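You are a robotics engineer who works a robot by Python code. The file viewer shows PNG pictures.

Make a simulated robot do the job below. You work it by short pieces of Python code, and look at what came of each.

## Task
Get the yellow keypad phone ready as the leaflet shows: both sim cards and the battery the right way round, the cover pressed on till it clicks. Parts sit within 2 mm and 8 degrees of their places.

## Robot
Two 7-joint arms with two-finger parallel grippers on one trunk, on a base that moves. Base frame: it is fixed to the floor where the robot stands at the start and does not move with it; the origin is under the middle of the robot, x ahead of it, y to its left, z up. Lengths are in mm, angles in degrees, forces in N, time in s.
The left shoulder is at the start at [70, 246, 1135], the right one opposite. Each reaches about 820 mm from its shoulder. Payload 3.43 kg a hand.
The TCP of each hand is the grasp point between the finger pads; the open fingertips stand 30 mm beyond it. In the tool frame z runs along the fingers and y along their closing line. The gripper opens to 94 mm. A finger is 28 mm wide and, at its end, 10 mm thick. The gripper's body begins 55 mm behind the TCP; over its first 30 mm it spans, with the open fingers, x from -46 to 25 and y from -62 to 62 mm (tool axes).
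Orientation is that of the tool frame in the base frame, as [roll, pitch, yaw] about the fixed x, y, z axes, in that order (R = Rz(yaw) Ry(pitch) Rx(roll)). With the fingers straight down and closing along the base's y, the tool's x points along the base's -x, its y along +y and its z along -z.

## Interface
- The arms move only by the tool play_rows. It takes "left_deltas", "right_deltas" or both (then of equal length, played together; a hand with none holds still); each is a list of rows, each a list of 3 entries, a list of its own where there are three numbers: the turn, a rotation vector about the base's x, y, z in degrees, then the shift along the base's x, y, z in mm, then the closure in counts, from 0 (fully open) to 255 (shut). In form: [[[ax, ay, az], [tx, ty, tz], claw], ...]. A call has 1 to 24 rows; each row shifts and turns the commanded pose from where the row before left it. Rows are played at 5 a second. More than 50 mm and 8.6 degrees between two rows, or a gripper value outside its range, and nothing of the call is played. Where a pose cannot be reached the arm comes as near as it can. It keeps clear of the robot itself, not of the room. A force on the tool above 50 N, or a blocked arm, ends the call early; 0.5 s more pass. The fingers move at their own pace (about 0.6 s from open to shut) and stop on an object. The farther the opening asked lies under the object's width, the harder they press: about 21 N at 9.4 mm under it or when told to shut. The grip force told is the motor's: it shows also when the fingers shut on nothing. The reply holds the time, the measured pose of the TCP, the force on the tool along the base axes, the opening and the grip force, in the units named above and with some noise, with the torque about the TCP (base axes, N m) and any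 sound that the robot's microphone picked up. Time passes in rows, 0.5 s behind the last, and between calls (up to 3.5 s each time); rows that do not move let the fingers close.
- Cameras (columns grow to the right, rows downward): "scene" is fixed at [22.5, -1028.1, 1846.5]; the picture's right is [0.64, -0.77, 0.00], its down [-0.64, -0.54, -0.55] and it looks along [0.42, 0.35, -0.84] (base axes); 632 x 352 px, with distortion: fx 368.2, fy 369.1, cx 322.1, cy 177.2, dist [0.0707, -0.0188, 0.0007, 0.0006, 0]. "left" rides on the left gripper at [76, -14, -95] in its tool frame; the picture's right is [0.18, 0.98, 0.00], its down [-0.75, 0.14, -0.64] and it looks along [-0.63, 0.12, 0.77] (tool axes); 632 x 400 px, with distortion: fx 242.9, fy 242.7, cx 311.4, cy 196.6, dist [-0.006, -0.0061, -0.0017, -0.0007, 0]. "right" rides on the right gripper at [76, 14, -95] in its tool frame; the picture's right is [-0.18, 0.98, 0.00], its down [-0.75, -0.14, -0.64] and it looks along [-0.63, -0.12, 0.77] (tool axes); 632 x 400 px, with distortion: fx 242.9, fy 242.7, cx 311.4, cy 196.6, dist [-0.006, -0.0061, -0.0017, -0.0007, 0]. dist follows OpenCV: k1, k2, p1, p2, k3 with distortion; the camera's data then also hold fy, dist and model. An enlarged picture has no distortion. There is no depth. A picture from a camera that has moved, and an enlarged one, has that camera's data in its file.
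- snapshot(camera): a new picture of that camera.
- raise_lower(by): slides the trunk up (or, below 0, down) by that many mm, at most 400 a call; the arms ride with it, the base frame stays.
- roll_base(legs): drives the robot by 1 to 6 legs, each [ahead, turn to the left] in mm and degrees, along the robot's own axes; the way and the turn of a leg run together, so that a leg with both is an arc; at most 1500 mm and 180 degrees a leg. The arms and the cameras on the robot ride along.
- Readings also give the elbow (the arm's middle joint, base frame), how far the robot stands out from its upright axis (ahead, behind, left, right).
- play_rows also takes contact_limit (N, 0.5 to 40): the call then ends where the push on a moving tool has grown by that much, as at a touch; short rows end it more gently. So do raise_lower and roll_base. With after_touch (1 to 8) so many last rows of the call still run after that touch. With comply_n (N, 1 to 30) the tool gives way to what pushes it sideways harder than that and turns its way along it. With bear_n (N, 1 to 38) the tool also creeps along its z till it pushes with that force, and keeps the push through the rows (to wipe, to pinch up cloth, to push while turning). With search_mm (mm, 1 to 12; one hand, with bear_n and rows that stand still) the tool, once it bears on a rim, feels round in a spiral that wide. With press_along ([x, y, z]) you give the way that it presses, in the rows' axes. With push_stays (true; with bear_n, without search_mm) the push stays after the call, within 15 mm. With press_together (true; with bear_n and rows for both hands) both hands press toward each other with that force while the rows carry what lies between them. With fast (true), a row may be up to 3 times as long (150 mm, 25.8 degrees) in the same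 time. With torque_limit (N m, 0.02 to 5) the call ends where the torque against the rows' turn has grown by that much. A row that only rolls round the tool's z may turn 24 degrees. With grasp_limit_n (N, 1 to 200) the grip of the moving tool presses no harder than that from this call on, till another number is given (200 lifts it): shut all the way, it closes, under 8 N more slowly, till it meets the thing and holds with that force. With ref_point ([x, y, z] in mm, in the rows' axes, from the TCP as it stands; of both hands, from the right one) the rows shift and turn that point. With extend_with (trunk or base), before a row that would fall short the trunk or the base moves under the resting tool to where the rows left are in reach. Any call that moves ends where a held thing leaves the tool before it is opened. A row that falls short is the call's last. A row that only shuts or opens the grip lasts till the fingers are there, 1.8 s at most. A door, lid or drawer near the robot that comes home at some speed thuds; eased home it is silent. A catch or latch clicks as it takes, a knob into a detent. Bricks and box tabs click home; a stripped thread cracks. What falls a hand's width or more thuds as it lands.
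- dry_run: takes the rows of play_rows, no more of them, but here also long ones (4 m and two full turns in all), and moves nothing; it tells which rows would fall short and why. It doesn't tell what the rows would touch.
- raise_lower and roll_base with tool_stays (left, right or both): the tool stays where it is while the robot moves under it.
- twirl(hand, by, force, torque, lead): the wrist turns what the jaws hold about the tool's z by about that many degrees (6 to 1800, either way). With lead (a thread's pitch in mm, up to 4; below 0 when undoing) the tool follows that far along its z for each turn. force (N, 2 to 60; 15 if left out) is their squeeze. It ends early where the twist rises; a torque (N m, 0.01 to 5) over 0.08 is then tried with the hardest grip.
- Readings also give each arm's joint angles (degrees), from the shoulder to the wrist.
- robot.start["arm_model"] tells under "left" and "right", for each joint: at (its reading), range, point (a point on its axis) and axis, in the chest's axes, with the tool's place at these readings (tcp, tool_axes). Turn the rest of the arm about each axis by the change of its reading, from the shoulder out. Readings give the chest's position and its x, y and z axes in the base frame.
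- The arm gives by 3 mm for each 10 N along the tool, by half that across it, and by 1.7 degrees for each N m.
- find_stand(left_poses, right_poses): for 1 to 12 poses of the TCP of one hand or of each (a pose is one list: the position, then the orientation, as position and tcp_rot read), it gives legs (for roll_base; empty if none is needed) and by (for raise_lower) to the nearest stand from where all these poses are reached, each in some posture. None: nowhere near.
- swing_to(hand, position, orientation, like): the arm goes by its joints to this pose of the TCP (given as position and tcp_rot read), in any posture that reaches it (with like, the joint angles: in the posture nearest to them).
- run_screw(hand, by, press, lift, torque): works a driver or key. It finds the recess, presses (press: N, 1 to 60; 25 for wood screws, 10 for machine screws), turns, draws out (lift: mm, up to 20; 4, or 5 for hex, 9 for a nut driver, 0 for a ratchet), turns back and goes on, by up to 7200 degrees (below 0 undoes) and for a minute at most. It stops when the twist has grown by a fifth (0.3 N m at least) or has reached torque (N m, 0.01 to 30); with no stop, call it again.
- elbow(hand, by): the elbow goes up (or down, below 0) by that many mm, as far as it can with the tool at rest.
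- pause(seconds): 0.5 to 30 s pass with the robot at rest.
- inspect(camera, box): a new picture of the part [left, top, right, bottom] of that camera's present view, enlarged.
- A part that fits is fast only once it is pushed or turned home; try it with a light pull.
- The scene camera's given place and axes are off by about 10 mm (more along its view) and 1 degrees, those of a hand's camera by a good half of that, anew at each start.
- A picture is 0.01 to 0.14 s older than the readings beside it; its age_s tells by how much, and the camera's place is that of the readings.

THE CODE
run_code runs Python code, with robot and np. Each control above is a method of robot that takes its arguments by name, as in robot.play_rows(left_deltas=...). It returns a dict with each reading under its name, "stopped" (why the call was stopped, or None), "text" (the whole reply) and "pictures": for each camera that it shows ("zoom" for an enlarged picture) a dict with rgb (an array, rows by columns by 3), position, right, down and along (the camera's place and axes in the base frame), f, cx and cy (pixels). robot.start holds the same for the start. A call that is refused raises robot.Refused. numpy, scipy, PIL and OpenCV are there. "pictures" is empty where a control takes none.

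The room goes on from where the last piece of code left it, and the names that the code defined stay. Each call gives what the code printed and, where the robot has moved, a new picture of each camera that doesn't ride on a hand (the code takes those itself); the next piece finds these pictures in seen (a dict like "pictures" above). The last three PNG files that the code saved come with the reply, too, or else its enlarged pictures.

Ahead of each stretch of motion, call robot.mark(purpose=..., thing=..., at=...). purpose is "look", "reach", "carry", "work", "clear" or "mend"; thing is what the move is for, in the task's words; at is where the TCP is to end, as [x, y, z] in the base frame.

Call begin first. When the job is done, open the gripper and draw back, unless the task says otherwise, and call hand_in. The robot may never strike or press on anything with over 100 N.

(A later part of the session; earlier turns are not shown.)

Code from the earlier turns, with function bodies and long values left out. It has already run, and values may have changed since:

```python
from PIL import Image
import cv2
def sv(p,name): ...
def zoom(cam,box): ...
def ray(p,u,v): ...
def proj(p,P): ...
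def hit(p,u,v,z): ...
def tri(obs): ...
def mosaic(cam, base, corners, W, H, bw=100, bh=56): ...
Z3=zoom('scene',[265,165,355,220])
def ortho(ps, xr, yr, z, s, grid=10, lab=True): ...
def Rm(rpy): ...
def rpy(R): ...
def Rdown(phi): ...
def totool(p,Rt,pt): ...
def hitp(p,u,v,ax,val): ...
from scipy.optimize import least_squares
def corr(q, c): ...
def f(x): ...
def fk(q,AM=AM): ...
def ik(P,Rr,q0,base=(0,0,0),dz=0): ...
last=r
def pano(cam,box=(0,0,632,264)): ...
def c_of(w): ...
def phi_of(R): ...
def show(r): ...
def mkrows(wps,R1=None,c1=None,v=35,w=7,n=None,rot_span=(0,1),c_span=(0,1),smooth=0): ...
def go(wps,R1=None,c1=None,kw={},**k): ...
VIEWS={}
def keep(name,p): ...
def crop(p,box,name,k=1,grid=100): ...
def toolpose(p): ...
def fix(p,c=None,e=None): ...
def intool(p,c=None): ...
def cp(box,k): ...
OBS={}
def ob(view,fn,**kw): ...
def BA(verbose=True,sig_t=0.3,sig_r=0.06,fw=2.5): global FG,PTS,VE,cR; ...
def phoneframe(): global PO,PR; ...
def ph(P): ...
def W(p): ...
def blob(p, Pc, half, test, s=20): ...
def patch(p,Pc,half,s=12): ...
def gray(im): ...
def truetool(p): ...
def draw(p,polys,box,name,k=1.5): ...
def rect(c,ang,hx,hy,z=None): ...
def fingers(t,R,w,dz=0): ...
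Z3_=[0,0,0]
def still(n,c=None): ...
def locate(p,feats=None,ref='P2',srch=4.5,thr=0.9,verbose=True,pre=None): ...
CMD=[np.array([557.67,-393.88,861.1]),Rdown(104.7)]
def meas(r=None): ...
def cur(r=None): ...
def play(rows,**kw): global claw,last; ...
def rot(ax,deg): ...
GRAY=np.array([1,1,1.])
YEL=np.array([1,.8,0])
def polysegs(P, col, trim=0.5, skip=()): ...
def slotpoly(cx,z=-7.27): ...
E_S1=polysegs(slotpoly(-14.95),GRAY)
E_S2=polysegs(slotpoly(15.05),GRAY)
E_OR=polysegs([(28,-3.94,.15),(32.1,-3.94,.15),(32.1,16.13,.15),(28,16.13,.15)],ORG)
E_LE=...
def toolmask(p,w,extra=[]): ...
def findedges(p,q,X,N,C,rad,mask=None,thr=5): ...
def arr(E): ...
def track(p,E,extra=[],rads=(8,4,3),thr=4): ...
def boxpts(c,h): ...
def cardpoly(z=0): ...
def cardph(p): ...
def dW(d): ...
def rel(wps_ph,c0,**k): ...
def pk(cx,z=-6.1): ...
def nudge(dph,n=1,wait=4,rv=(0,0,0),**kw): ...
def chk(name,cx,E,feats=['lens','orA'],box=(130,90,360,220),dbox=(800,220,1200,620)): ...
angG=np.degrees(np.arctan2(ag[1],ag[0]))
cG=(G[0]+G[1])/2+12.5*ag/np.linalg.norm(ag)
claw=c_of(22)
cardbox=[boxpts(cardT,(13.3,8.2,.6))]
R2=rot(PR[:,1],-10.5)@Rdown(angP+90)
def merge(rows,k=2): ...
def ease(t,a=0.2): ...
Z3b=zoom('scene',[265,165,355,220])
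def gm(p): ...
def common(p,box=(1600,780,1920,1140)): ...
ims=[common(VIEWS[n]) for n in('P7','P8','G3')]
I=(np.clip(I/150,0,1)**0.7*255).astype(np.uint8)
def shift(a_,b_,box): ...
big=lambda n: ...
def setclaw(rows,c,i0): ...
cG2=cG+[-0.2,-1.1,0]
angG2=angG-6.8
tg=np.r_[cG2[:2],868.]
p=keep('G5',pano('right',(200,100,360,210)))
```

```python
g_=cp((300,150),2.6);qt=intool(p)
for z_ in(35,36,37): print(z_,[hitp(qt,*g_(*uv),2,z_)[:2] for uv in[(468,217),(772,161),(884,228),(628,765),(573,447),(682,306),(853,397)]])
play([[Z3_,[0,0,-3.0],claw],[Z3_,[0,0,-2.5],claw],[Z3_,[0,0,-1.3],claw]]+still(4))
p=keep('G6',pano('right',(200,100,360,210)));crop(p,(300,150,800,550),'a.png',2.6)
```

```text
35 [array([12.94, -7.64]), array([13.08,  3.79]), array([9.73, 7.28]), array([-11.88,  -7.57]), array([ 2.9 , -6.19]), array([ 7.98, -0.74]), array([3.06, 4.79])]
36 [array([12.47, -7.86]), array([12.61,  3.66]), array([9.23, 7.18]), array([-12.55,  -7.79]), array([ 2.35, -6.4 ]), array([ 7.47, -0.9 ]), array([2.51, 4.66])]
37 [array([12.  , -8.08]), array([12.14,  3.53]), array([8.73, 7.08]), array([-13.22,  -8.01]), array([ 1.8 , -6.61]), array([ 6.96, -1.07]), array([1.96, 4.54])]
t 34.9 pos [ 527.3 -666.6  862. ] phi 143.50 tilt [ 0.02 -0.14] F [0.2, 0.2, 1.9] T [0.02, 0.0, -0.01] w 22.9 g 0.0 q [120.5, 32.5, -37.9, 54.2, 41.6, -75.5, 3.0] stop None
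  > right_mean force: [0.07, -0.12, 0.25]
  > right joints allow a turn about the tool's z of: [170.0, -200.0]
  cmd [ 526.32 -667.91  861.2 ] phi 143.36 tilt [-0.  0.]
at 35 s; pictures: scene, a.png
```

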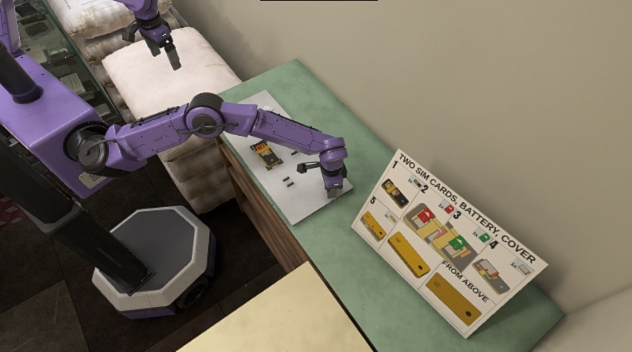

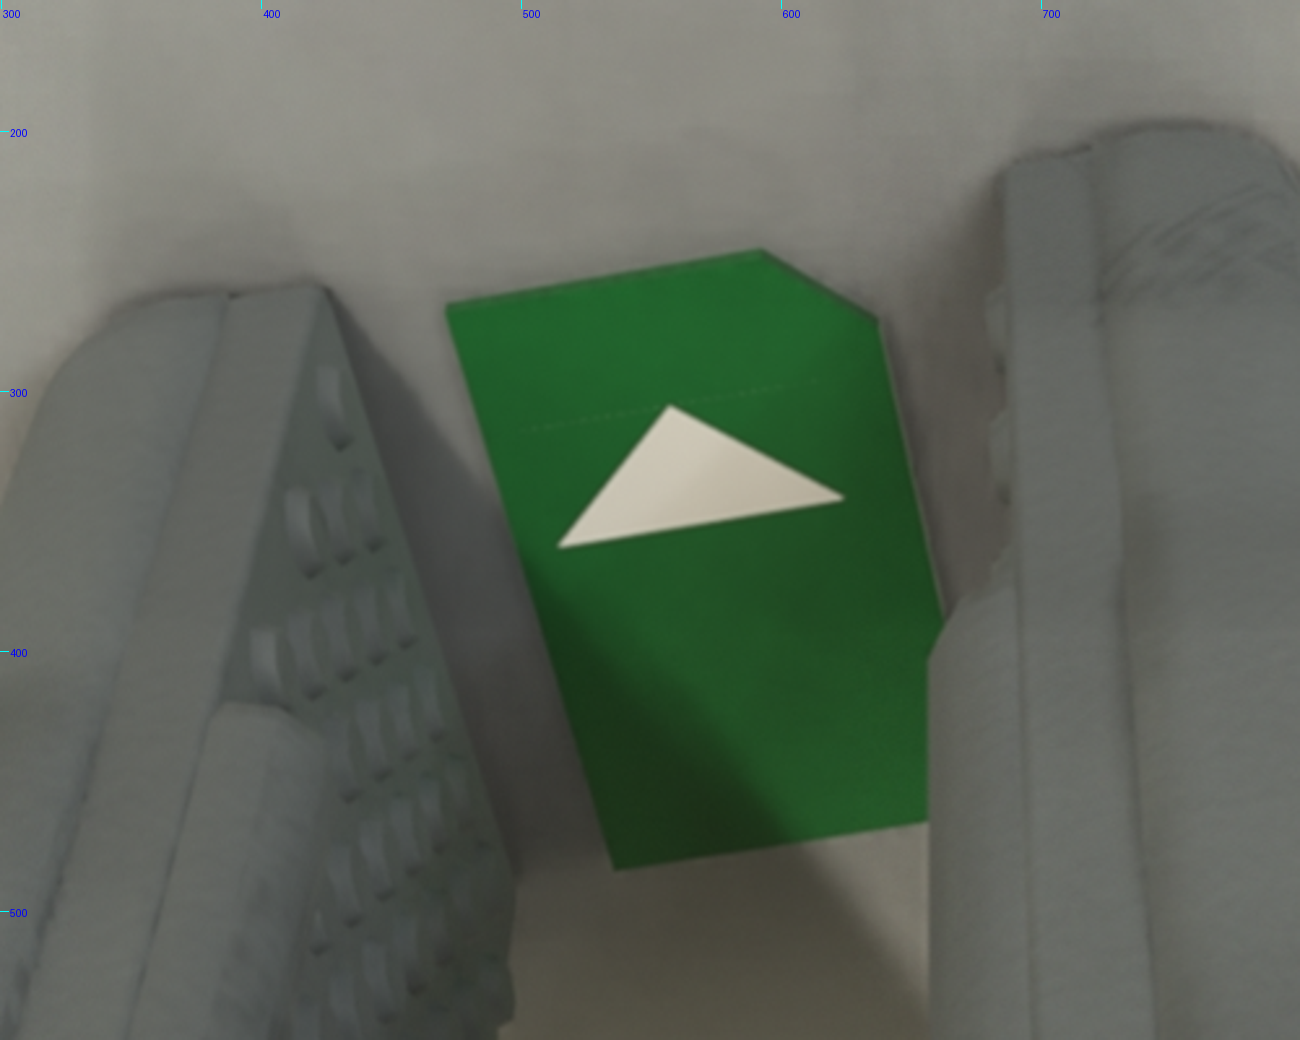

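```python
play([[Z3_,[0,0,-0.35],claw]]+still(5,255),grasp_limit_n=3)
p=keep('G7',pano('right',(200,100,360,210)));crop(p,(300,150,800,550),'a.png',2.6)
```

```text
t 36.6 pos [ 527.4 -666.5  862. ] phi 143.50 tilt [ 0.02 -0.14] F [-0.3, 0.9, 2.5] T [0.02, 0.01, 0.0] w 15.0 g 2.5 q [120.4, 32.5, -37.8, 54.1, 41.6, -75.6, 3.0] stop None
  > right_mean force: [-0.01, -0.02, 2.51]
  > right joints allow a turn about the tool's z of: [170.0, -200.0]
  cmd [ 526.32 -667.91  860.85] phi 143.36 tilt [-0.  0.]
at 37 s; pictures: scene, a.png
```

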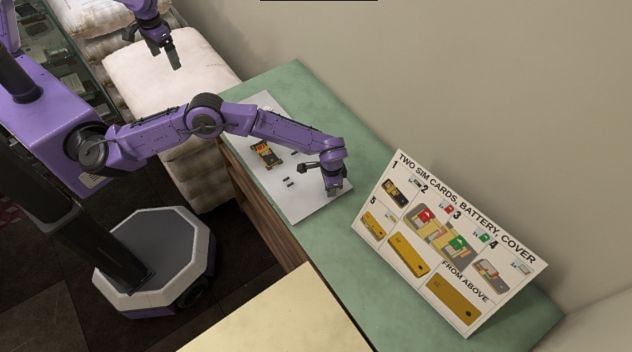

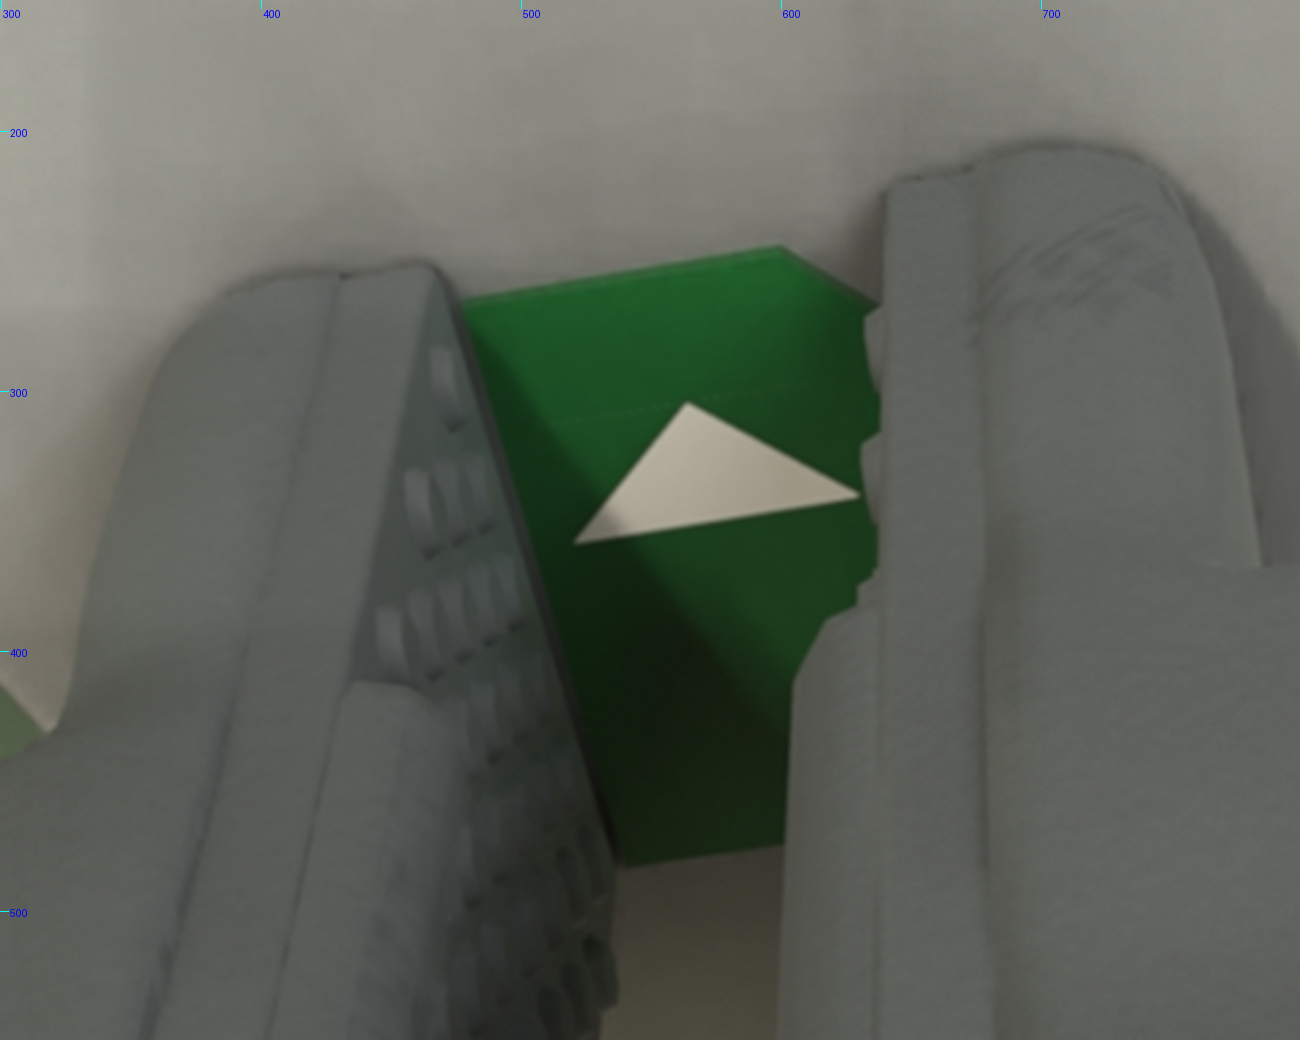

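```python
cardT=np.array([-0.2,0.05,29.5])
robot.mark(purpose='carry',thing='green sim card',at=[float(x) for x in W((15,0,-1))-R2@cardT])
p0=CMD[0].copy()
up=[[Z3_,[0,0,dz],claw] for dz in(0.8,1.6,2.6)]
CMD[0]=p0+[0,0,5];rows=mkrows([p0+[0,4,9],(521,-545,871)],Rdown(65),n=21,smooth=2);CMD[0]=p0
play(up+rows)
p=keep('G8',pano('right',(200,100,360,210)));crop(p,(300,150,800,550),'a.png',2.6)
sv(robot.snapshot(camera='right')['pictures']['right'],'b.png')
```

```text
t 41.7 pos [ 521.5 -544.6  872.4] phi 65.30 tilt [-0.22 -0.01] F [1.3, -0.3, 0.3] T [0.0, -0.01, -0.02] w 15.0 g 2.5 q [126.9, 6.5, -46.3, 85.9, 57.5, -65.8, 71.9] stop None
  > right joints allow a turn about the tool's z of: [100.0, -310.0]
  cmd [ 521. -545.  871.] phi 65.00 tilt [0. 0.]
at 42 s; pictures: scene, a.png, b.png
```

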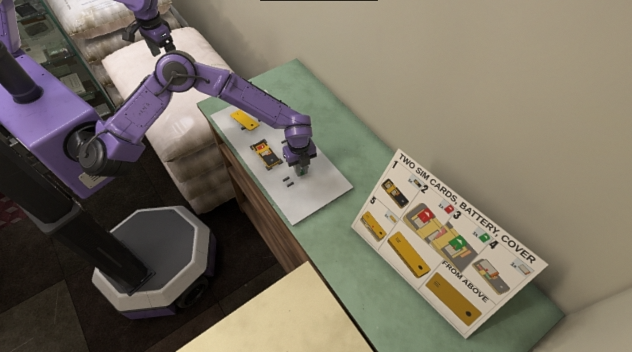

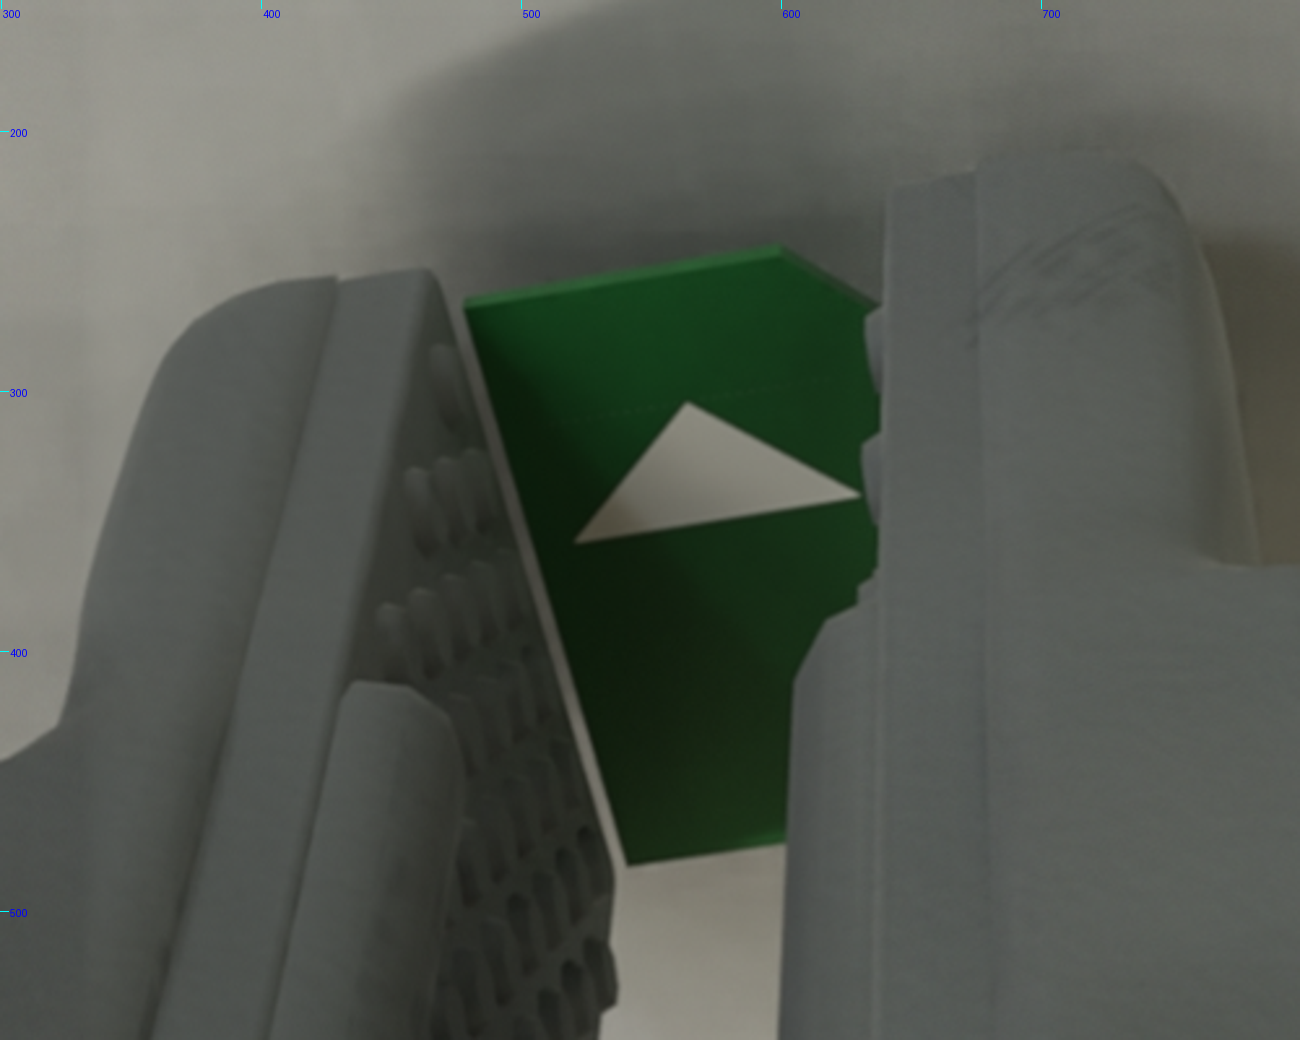

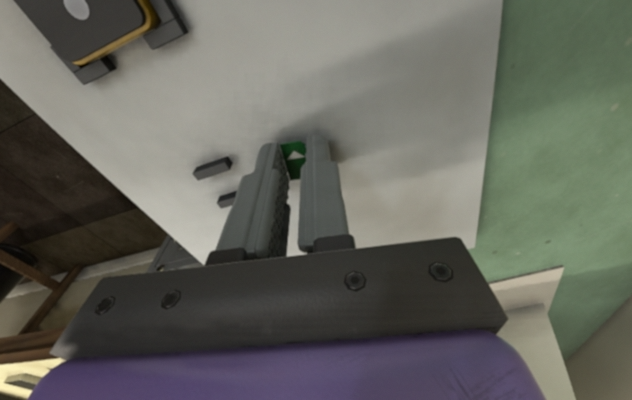

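```python
tgt=W((15,0,6))-R2@cardT
rows=mkrows([(519,-515,883),tgt+[0,-12,3.5],tgt],R2,n=22,smooth=2)
print(robot.dry_run(right_deltas=rows)['text'])
play(rows+still(2))
p=keep('G9',pano('right',(130,60,500,230)));locate(p,['lens','orA','orB']);track(p,E_S2+E_OR+E_LE,cardbox);c0=cardph(p);print((truetool(p)[0]-CMD[0])@PR)
draw(p,[(pk(-15),(0,255,255,160)),(pk(15),(0,255,255,160))],(300,150,1800,950),'a.png',1)
crop(p,(480,380,1180,880),'b.png',2,50)
```

```text
every row is in reach
t 46.6 pos [ 507.7 -390.7  879.2] phi -14.80 tilt [ -2.6  -10.22] F [-0.2, 1.0, 0.5] T [0.04, -0.01, -0.01] w 15.0 g 2.6 q [140.1, -17.0, -30.1, 110.1, 44.0, -49.9, 169.2] stop None
  > right_mean force: [0.23, -0.08, 0.2]
  > right joints allow a turn about the tool's z of: [0.0, -360.0]
  cmd [ 507.17 -390.55  879.  ] phi -14.80 tilt [ -2.67 -10.1 ]
  lens 0.98 [ 0.53 -0.07];  orB 0.91 [0.31 0.14];
  e [-0.43  0.31 -0.84  0.02 -0.01  0.03] res [-0.18 -0.39  0.16  0.36]
  track n 51 med res 0.48 e [ 0.06  0.34  0.2  -0.06  0.01  0.01]
  held part in phone frame [15.57  0.9   6.76] yaw 90.07 x-slope 0.22 y-slope 10.63
[0.51 0.78 0.75]
at 47 s; pictures: scene, a.png, b.png
```

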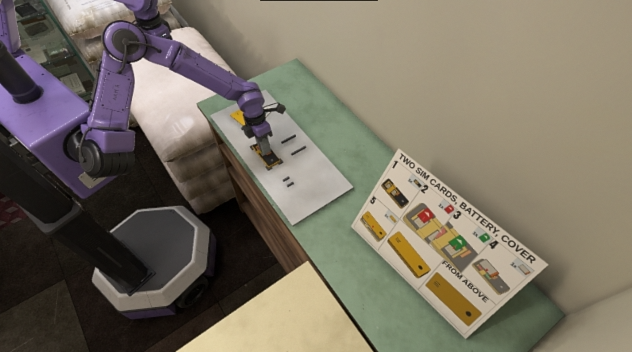

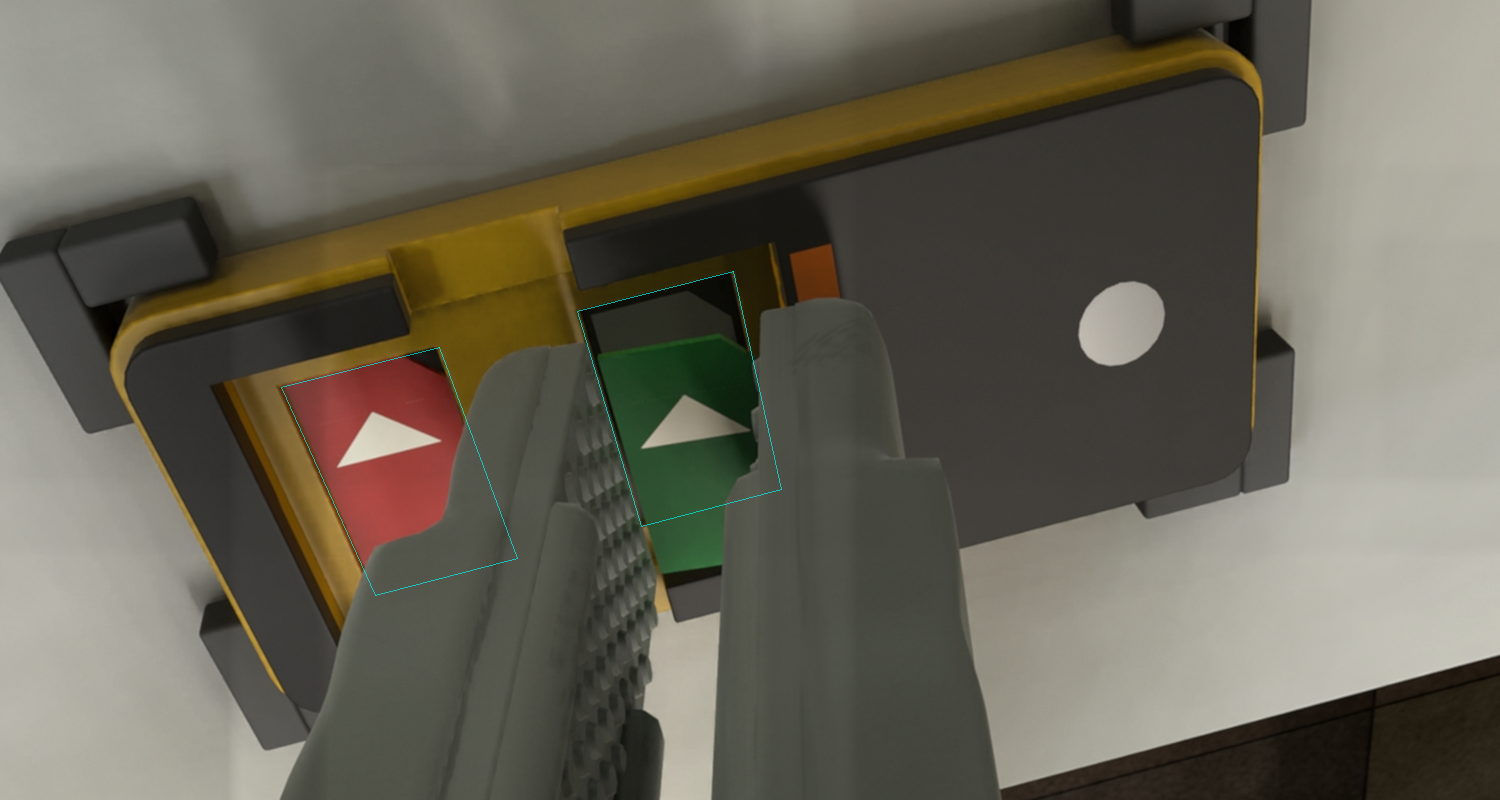

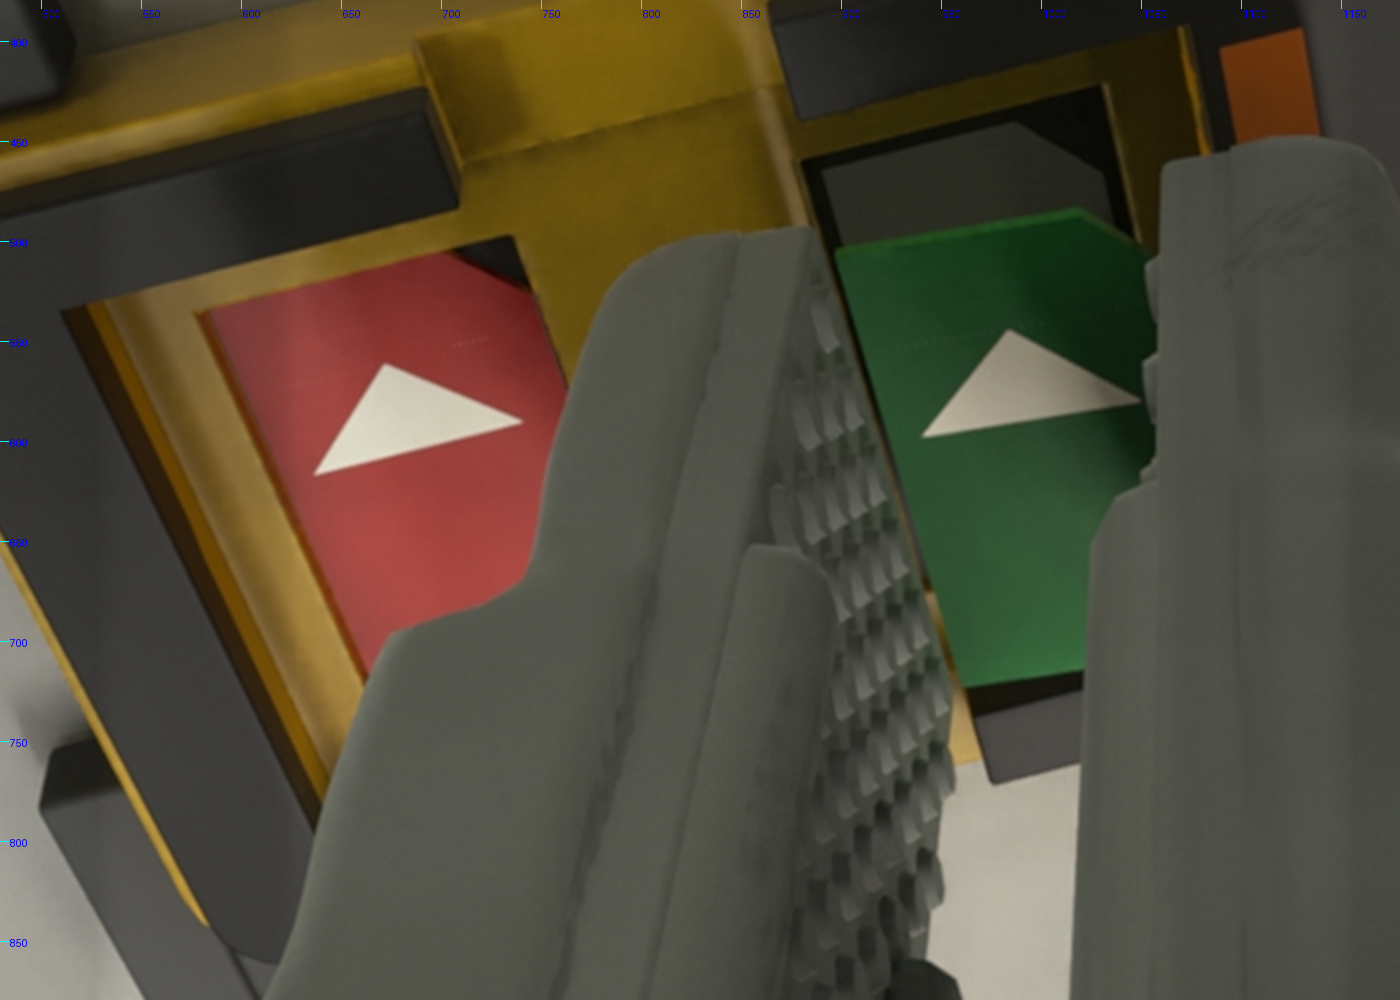

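```python
g_=cp((480,380),2)
man=dict(g2c=(822,170),g2d=(1017,121),g2e=(1104,173),o3=(1219,48),o4=(1303,28),pk1c=(192,313),pk1d=(514,235),pk2c=(797,159),pk2d=(1108,82),bayC=(58,311),n8=(460,207),n10=(801,121),n12=(991,786),n1=(972,718))
q=fix(p,e=p['e'])
for n_,uv in man.items(): print(n_,proj(q,PTS[n_])-g_(*uv),end='; ')
def seg(a_,b_,col): return polysegs([a_,b_],col,skip=(1,))
E_NEAR=seg((-7.5,13.0,-6),(-22.5,13.0,-6),(-.3,-1,0))+seg((22.5,12.96,-5.95),(7.5,12.96,-5.95),-YEL)+seg((-9,17.55,.1),(-25,17.55,.1),YEL-[0,0,.8])+seg((25,17.55,.1),(9,17.55,.1),YEL-[0,0,.8])
track(p,E_S2+E_OR+E_LE+E_NEAR,cardbox,thr=2.5);c0=cardph(p)
q=fix(p,e=p['e'])
for n_,uv in man.items(): print(n_,proj(q,PTS[n_])-g_(*uv),end='; ')
qt=intool(p);print('\n',[hitp(qt,*g_(*uv),2,29.2)[:2] for uv in[(836,258),(1080,216),(961,688),(920,438),(1008,329),(1143,400)]])
P12=VIEWS['P12'];q12=fix(P12,e=P12['e']);h_=cp((800,220),3)
RT=[]
for a_,b_ in[((313,476),(813,648)),((385,363),(686,808)),((524,422),(500,726))]:
    X,e_=tri([(q,*g_(*a_)),(q12,*h_(*b_))]);RT.append(ph(X));print('red triangle',ph(X),e_)
```

```text
g2c [0.18 1.24]; g2d [-0.68  0.36]; g2e [-0.33 -0.75]; o3 [-0.78  1.67]; o4 [-0.86 -0.35]; pk1c [5.93 2.51]; pk1d [ 2.84 -0.32]; pk2c [-0.43  4.  ]; pk2d [-0.59  2.21]; bayC [6.2  1.23]; n8 [2.49 1.56]; n10 [0.11 2.83]; n12 [ 2.7  -3.29]; n1 [ 1.08 -3.03];   track n 127 med res 0.57 e [-0.11  0.31  0.1  -0.01  0.08  0.16]
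  held part in phone frame [15.63  0.72  6.66] yaw 90.21 x-slope 0.15 y-slope 10.60
g2c [-0.48 -0.14]; g2d [-1.14 -0.8 ]; g2e [-0.8  -1.76]; o3 [-0.96  0.76]; o4 [-0.95 -1.16]; pk1c [4.5  0.44]; pk1d [ 1.83 -2.06]; pk2c [-1.11  2.58]; pk2d [-0.93  1.15]; bayC [ 4.63 -0.99]; n8 [ 1.48 -0.24]; n10 [-0.48  1.41]; n12 [ 1.4  -4.08]; n1 [-0.15 -3.87]; 
 [array([12.24, -7.47]), array([12.27,  4.08]), array([-12.86,  -7.56]), array([ 2.12, -6.  ]), array([ 7.16, -0.48]), array([2.22, 5.04])]
red triangle [-21.19   2.84  -6.19] [0.0, 0.0]
red triangle [-15.58   7.93  -6.19] [0.02, 0.02]
red triangle [-10.07   2.84  -6.21] [0.01, 0.01]
at 47 s; pictures: none, as the robot has not moved
```

```python
ob('G9',g_,**man)
ob('G9',cp((300,150),1),lens=(1121.7,323.8))
print(OBS['lens']['G9'],p['feat']['lens'],proj(fix(p,e=p['e']),PTS['lens']))
def pnp(p,pts,sr=0.06,st=0.8):
    X=np.array([a_ for a_,b_ in pts]);U=np.array([b_ for a_,b_ in pts])
    s_=least_squares(lambda e:np.r_[(proj(fix(p,e=e),X)-U).ravel()/0.8,e[:3]/st,e[3:]/sr],np.zeros(6));return s_.x,s_.fun[:-6].reshape(-1,2)*0.8
names=[n_ for n_ in OBS if 'G9' in OBS[n_]]
for sr in(0.06,5):
    e,rs=pnp(p,[(PTS[n_],OBS[n_]['G9']) for n_ in names],sr,5);print(e,dict(zip(names,np.round(rs,1).tolist())))
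    pp=dict(p);pp['e']=e;cardph(pp)
draw(p,[(pk(-14.97),(0,255,255,200)),(pk(14.95),(0,255,255,200)),(W(slotpoly(15.05)),(0,255,255,200)),(W(rect((0,0,0),0,27,17.53)),(255,0,255,255)),(W([e_[0] for e_ in E_LE]),(255,0,255,255))],(480,350,1500,850),'a.png',1.8)
```

```text
(1421.2, 473.3) [1420.12  475.07] [1417.32  473.59]
[-0.72  0.45 -1.2   0.   -0.03  0.14] {'lens': [0.7, 0.6], 'o3': [0.4, 0.3], 'o4': [0.9, -1.7], 'g2c': [-0.9, 0.1], 'g2d': [-0.7, -0.8], 'g2e': [0.1, -1.5], 'n1': [0.2, -1.2], 'pk2c': [-1.7, 2.8], 'pk2d': [-0.0, 1.0], 'bayC': [0.3, -0.1], 'pk1c': [1.2, 1.4], 'pk1d': [-0.0, -1.5], 'n8': [-0.9, 0.1], 'n10': [-1.2, 1.3], 'n12': [1.8, -1.1]}
  held part in phone frame [15.64  0.14  5.35] yaw 90.19 x-slope 0.24 y-slope 10.56
[-0.8   0.72 -1.22 -0.45 -0.15  0.37] {'lens': [-0.4, 1.0], 'o3': [1.0, 0.1], 'o4': [1.3, -1.9], 'g2c': [-0.8, 0.2], 'g2d': [-0.6, -0.6], 'g2e': [-0.0, -1.2], 'n1': [-0.3, -0.5], 'pk2c': [-1.5, 2.8], 'pk2d': [0.1, 1.2], 'bayC': [0.2, -0.8], 'pk1c': [0.7, 1.2], 'pk1d': [-0.0, -1.6], 'n8': [-0.3, -0.5], 'n10': [-0.4, 0.8], 'n12': [1.2, -0.3]}
  held part in phone frame [15.59  0.14  5.37] yaw 90.43 x-slope 0.48 y-slope 10.96
at 47 s; pictures: a.png
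```

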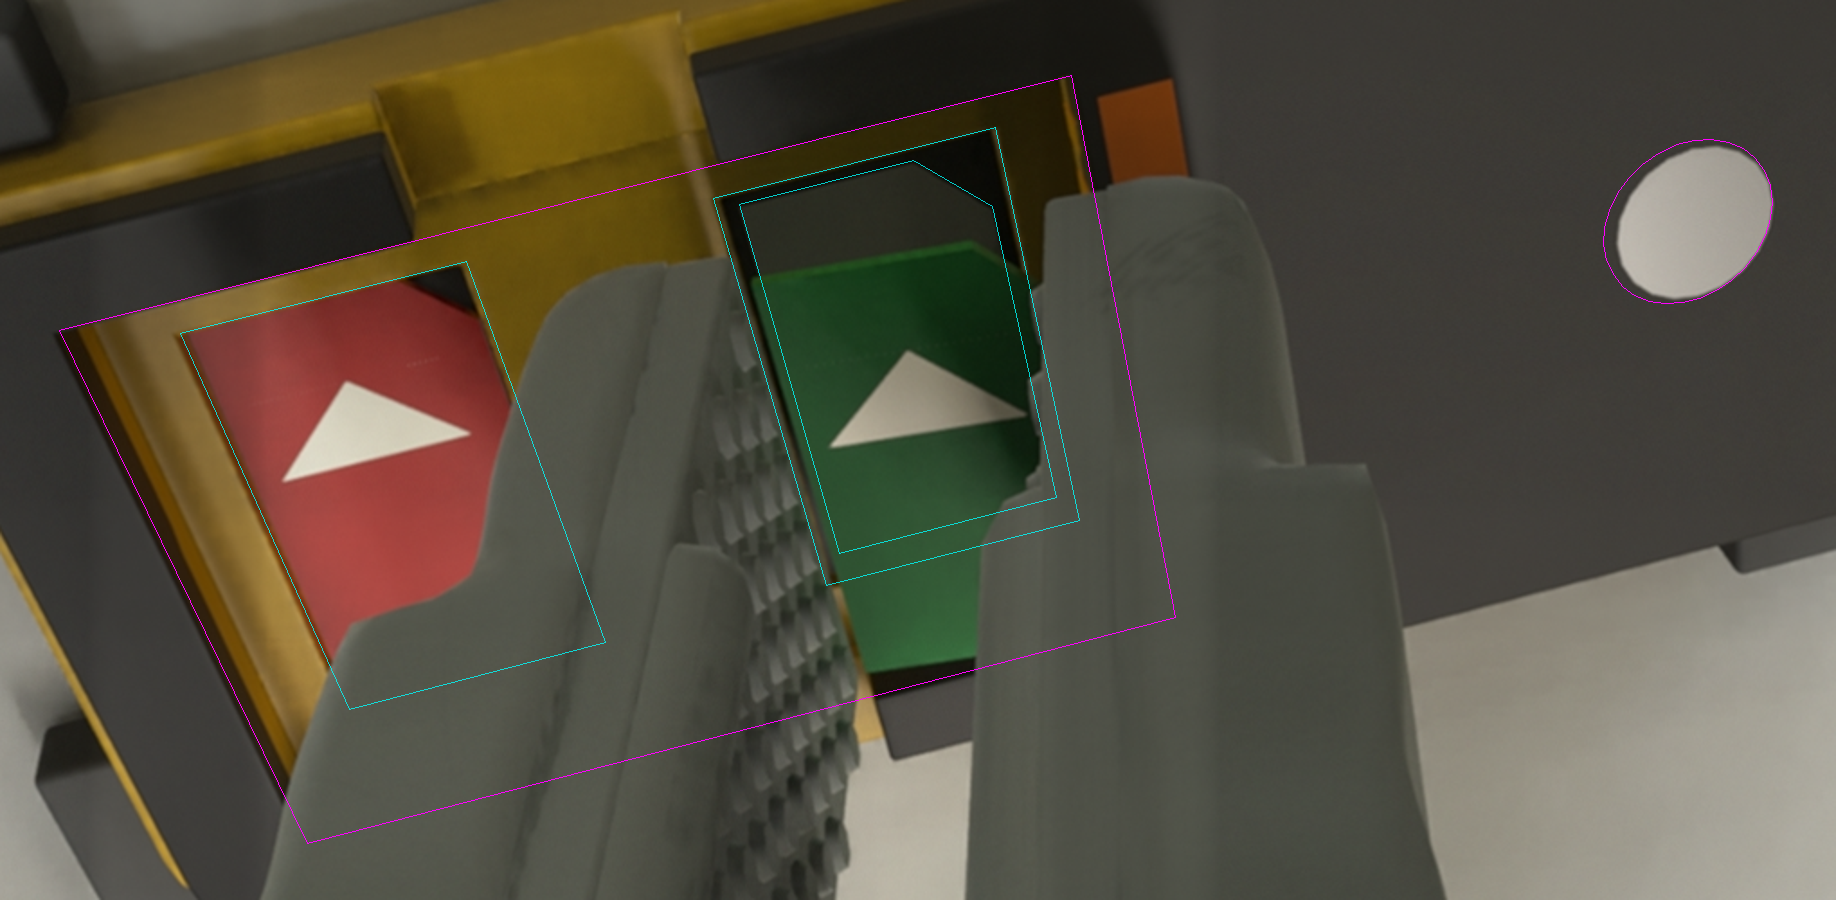

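```python
E_LE=[(np.array([60.04+4.5*np.cos(a_),0.02+4.5*np.sin(a_),.1]),-np.array([np.cos(a_),np.sin(a_),0]),GRAY/3**.5) for a_ in np.linspace(0,2*np.pi,30,endpoint=False)]
p['e']=pnp(p,[(PTS[n_],OBS[n_]['G9']) for n_ in names])[0]
track(p,E_S2+E_OR+E_LE+E_NEAR,cardbox,rads=(4,3),thr=2.5);c0=cardph(p)
track(P12,E_S2+E_OR+E_LE,cardbox)
q=fix(p,e=p['e']);q12=fix(P12,e=P12['e']);RT=[]
for a_,b_ in[((313,476),(813,648)),((524,422),(500,726)),((385,363),(686,808))]:
    X,e_=tri([(q,*g_(*a_)),(q12,*h_(*b_))]);RT.append(ph(X));print('red triangle',ph(X),e_)
E_RT=polysegs(RT,(0.2,1,1),trim=1)
print([ph(hit(q12,*h_(*uv),PO[2]-6.45)) for uv in[(316,352),(768,238),(474,895),(590,951)]])
sv_=cardT;cardT=np.array([-3.7,0.05,29.5]);cardph(P12)
for n_ in('P8','P9','P10','P11'): track(VIEWS[n_],E_S1+E_S2+E_OR+E_LE,[boxpts(cardT,(13.3,8.2,.6))]);cardph(VIEWS[n_])
cardT=np.array([-0.3,0.0,29.5]);print();c0=cardph(p);print((truetool(p)[0]-CMD[0])@PR)
```

```text
track n 142 med res 0.51 e [-0.74  0.33 -1.26  0.05  0.03  0.11]
  held part in phone frame [15.74  0.12  5.29] yaw 90.16 x-slope 0.18 y-slope 10.53
  track n 71 med res 0.21 e [ 0.29 -0.25  0.18  0.01  0.   -0.06]
red triangle [-20.8    2.93  -6.26] [0.01, 0.01]
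red triangle [-9.76  2.91 -6.3 ] [0.02, 0.02]
red triangle [-15.22   7.97  -6.25] [0.03, 0.03]
[array([ -7.29, -12.22,  -6.45]), array([-22.26, -12.23,  -6.45]), array([-7.25,  9.44, -6.45]), array([-10.67,  12.99,  -6.45])]
  held part in phone frame [-14.53   0.62  -1.23] yaw -90.02 x-slope -0.04 y-slope 9.78
  track n 107 med res 0.25 e [ 1.12  0.91 -0.14  0.07 -0.   -0.06]
  held part in phone frame [-15.23  -2.41   6.7 ] yaw -90.07 x-slope -0.14 y-slope 9.84
  track n 92 med res 0.24 e [ 0.14  1.14 -0.36  0.01  0.   -0.03]
  held part in phone frame [-13.1    0.31  -0.67] yaw -90.04 x-slope -0.04 y-slope 9.77
  track n 117 med res 0.25 e [ 1.33 -0.14 -0.97  0.15 -0.   -0.05]
  held part in phone frame [-15.58   0.96   0.  ] yaw -89.98 x-slope -0.07 y-slope 9.76
  track n 105 med res 0.26 e [ 0.24 -0.19  0.2   0.01  0.01 -0.03]
  held part in phone frame [-14.62   0.5   -0.97] yaw -89.99 x-slope -0.07 y-slope 9.76

  held part in phone frame [15.69  0.02  5.28] yaw 90.16 x-slope 0.18 y-slope 10.53
[ 0.72  0.01 -0.71]
at 47 s; pictures: none, as the robot has not moved
```

```python
d=dW(np.array([14.95,0.05,-1.1])-c0)
play([[[0,0,-0.15*k],[float(x)*k for x in d],claw] for k in(0.25,0.35,0.25,0.15)]+still(4))
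def chk2(name):
    p=keep(name,pano('right',(130,60,430,210)));locate(p,['lens'],verbose=False)
    track(p,E_OR+E_LE+E_RT,cardbox,rads=(12,6),thr=5);track(p,E_S2+E_OR+E_LE+E_NEAR+E_RT,cardbox,rads=(4,3),thr=2.5);c0=cardph(p);print('  true-cmd',(truetool(p)[0]-CMD[0])@PR)
    draw(p,[(pk(14.95),(0,255,255,200)),(W(rect((c0[0],c0[1],-6.1),0,7.5,12.5)),(0,255,0,255)),(W(rect((0,0,0),0,27,17.53)),(255,0,255,255))],(750,380,1200,800),'a.png',3);return p,c0
p,c0=chk2('G10')
```

```text
t 48.3 pos [ 509.  -389.4  872.9] phi -15.10 tilt [ -2.63 -10.11] F [0.1, 0.1, -0.3] T [-0.01, -0.02, -0.02] w 15.0 g 2.1 q [139.2, -17.0, -29.8, 109.9, 44.2, -49.4, 169.6] stop None
  > right_mean force: [0.18, -0.04, 0.32]
  > right joints allow a turn about the tool's z of: [0.0, -360.0]
  cmd [ 507.39 -389.84  872.62] phi -14.95 tilt [ -2.69 -10.09]
  track n 48 med res 0.33 e [-0.05  0.65  0.03  0.02  0.    0.02]
  track n 138 med res 0.50 e [-0.06  0.64  0.    0.04  0.04  0.02]
  held part in phone frame [14.08  0.35 -0.63] yaw 89.66 x-slope 0.07 y-slope 10.55
  true-cmd [-0.16  0.42 -0.25]
at 48 s; pictures: scene, a.png
```

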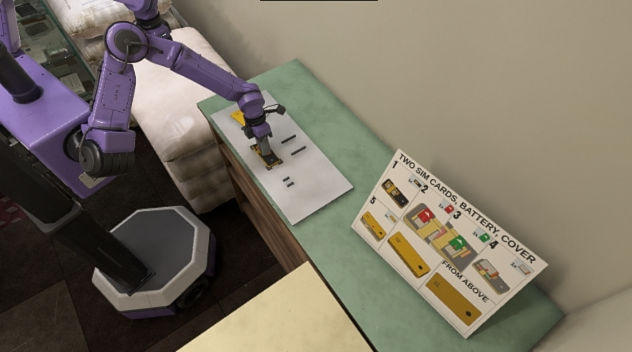

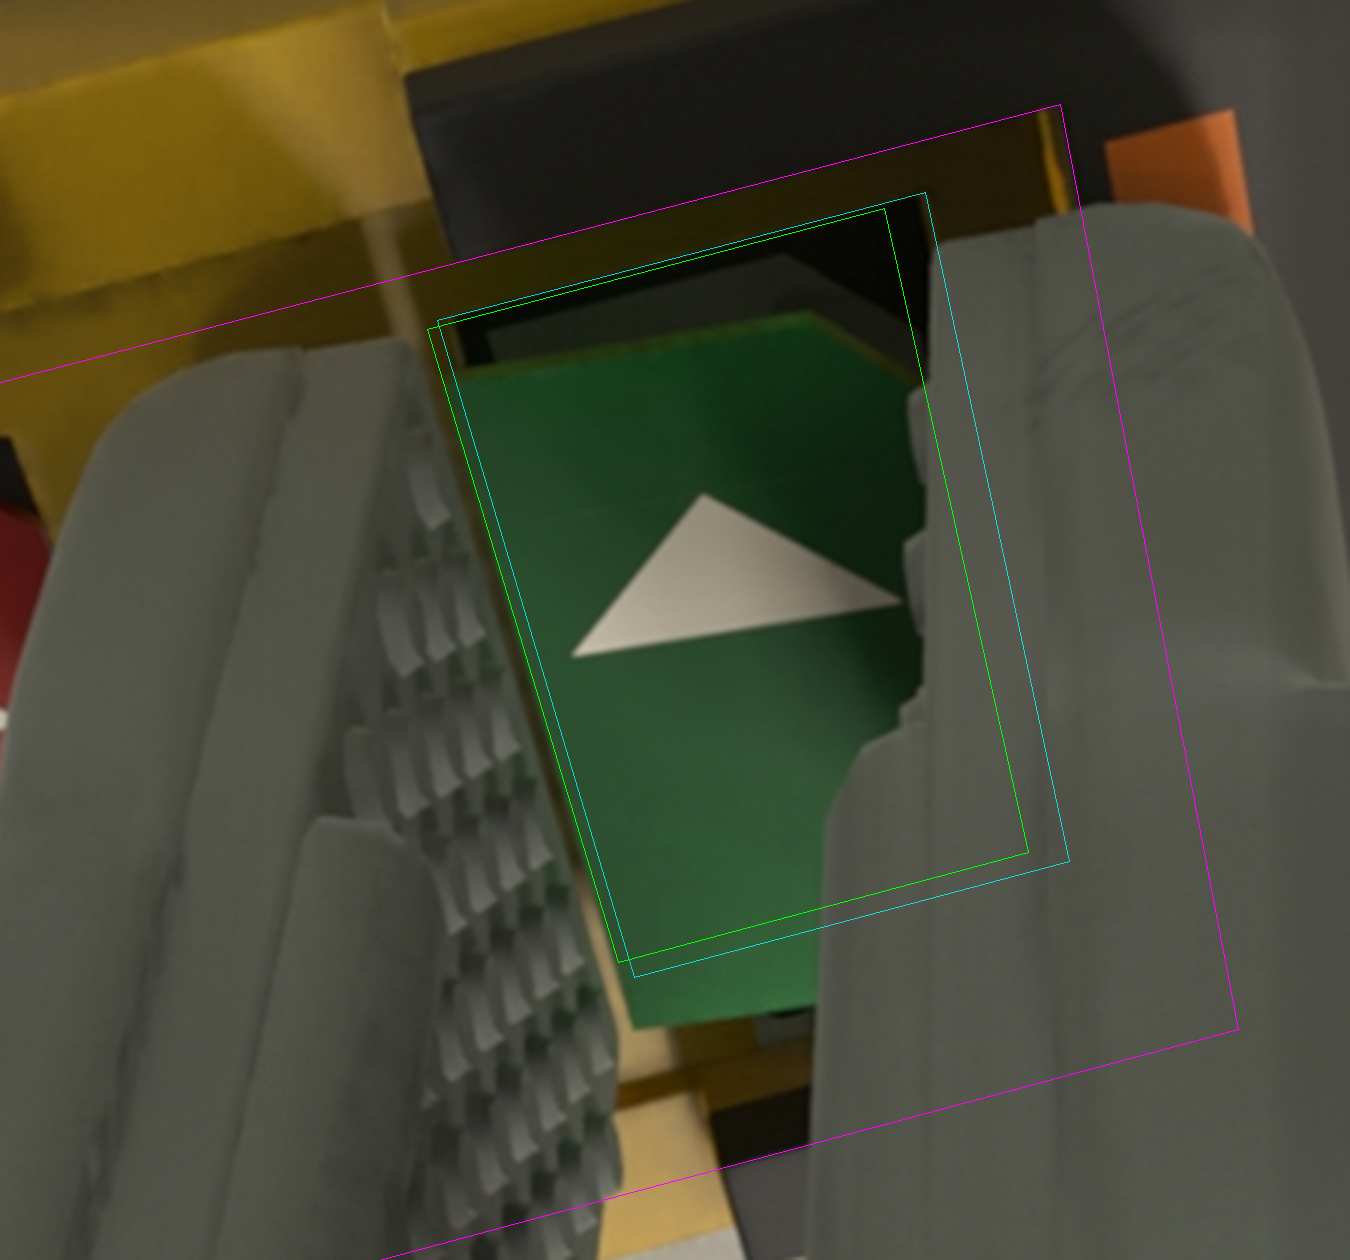

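```python
nudge((0.68,-0.22,-0.4),1,rv=(0,0,0.15))
p,c0=chk2('G11')
```

```text
t 49.4 pos [ 508.4 -390.6  872.5] phi -15.10 tilt [ -2.63 -10.11] F [0.2, 1.0, -0.3] T [-0.01, -0.02, -0.03] w 15.0 g 2.7 q [139.2, -16.9, -29.8, 110.0, 44.2, -49.2, 169.4] stop None
  > right_mean force: [-0.12, 0.02, 0.04]
  > right joints allow a turn about the tool's z of: [0.0, -360.0]
  cmd [ 507.   -390.44  872.22] phi -14.80 tilt [ -2.67 -10.1 ]
  track n 52 med res 0.26 e [-0.85  1.57 -1.34  0.03  0.    0.06]
  track n 143 med res 0.49 e [-0.88  1.55 -1.35  0.06  0.02  0.06]
  held part in phone frame [14.31 -0.35 -1.49] yaw 89.66 x-slope 0.03 y-slope 10.55
  true-cmd [-0.61 -0.05 -0.71]
at 49 s; pictures: scene, a.png
```

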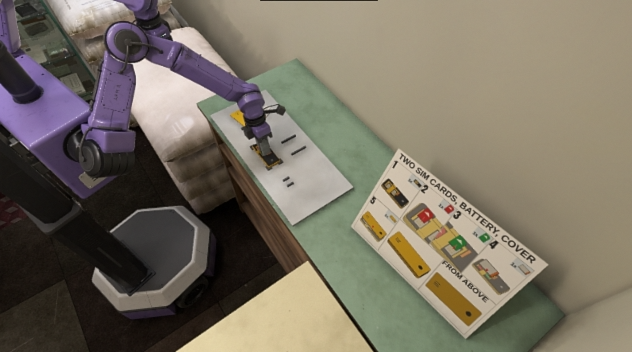

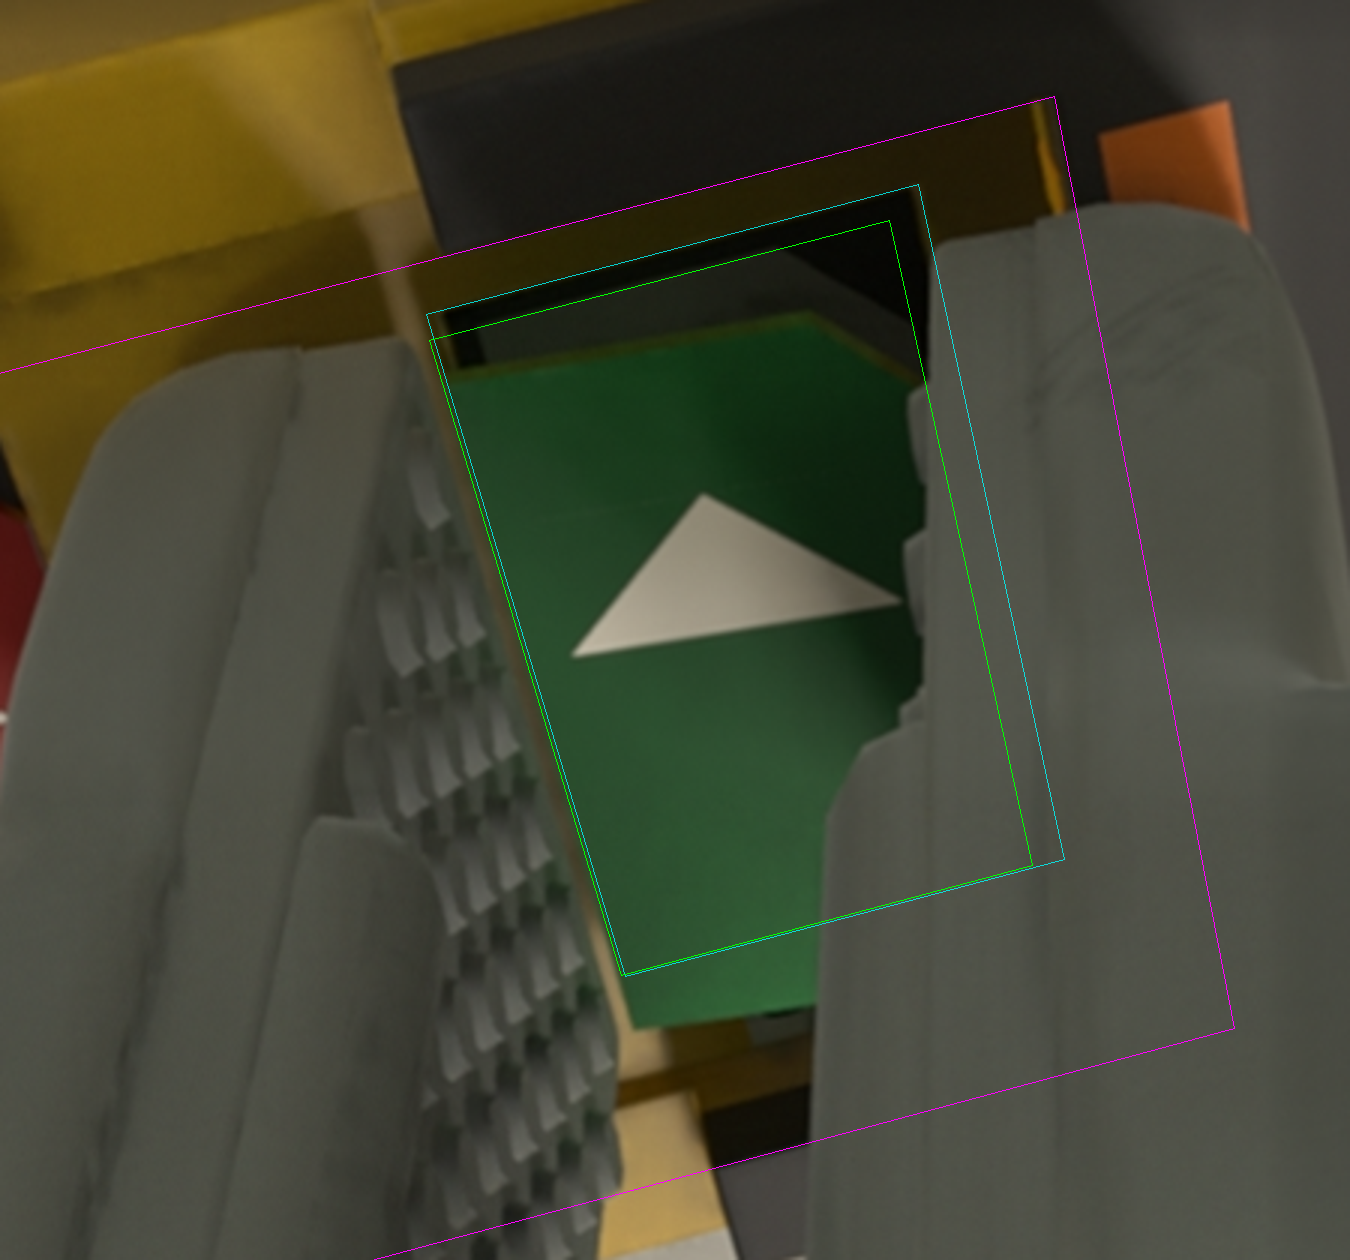

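```python
nudge((0.55,0.3,0.0),1,wait=3,rv=(0,0,0.15))
p,c0=chk2('G12')
```

```text
t 50.3 pos [ 508.5 -390.6  872.3] phi -14.60 tilt [ -2.56 -10.22] F [-0.3, 0.7, -0.3] T [0.0, 0.0, -0.02] w 15.0 g 2.6 q [139.3, -16.9, -29.7, 110.1, 44.1, -49.0, 168.9] stop None
  > right_mean force: [0.0, -0.01, -0.29]
  > right joints allow a turn about the tool's z of: [0.0, -360.0]
  cmd [ 507.15 -391.05  872.22] phi -14.65 tilt [ -2.64 -10.1 ]
  track n 53 med res 0.28 e [-0.66  0.66 -1.7   0.    0.   -0.01]
  track n 143 med res 0.49 e [-0.67  0.65 -1.7   0.02  0.03 -0.01]
  held part in phone frame [14.34 -0.23 -1.66] yaw 90.19 x-slope 0.04 y-slope 10.56
  true-cmd [-1.14 -0.27 -0.88]
at 50 s; pictures: scene, a.png
```

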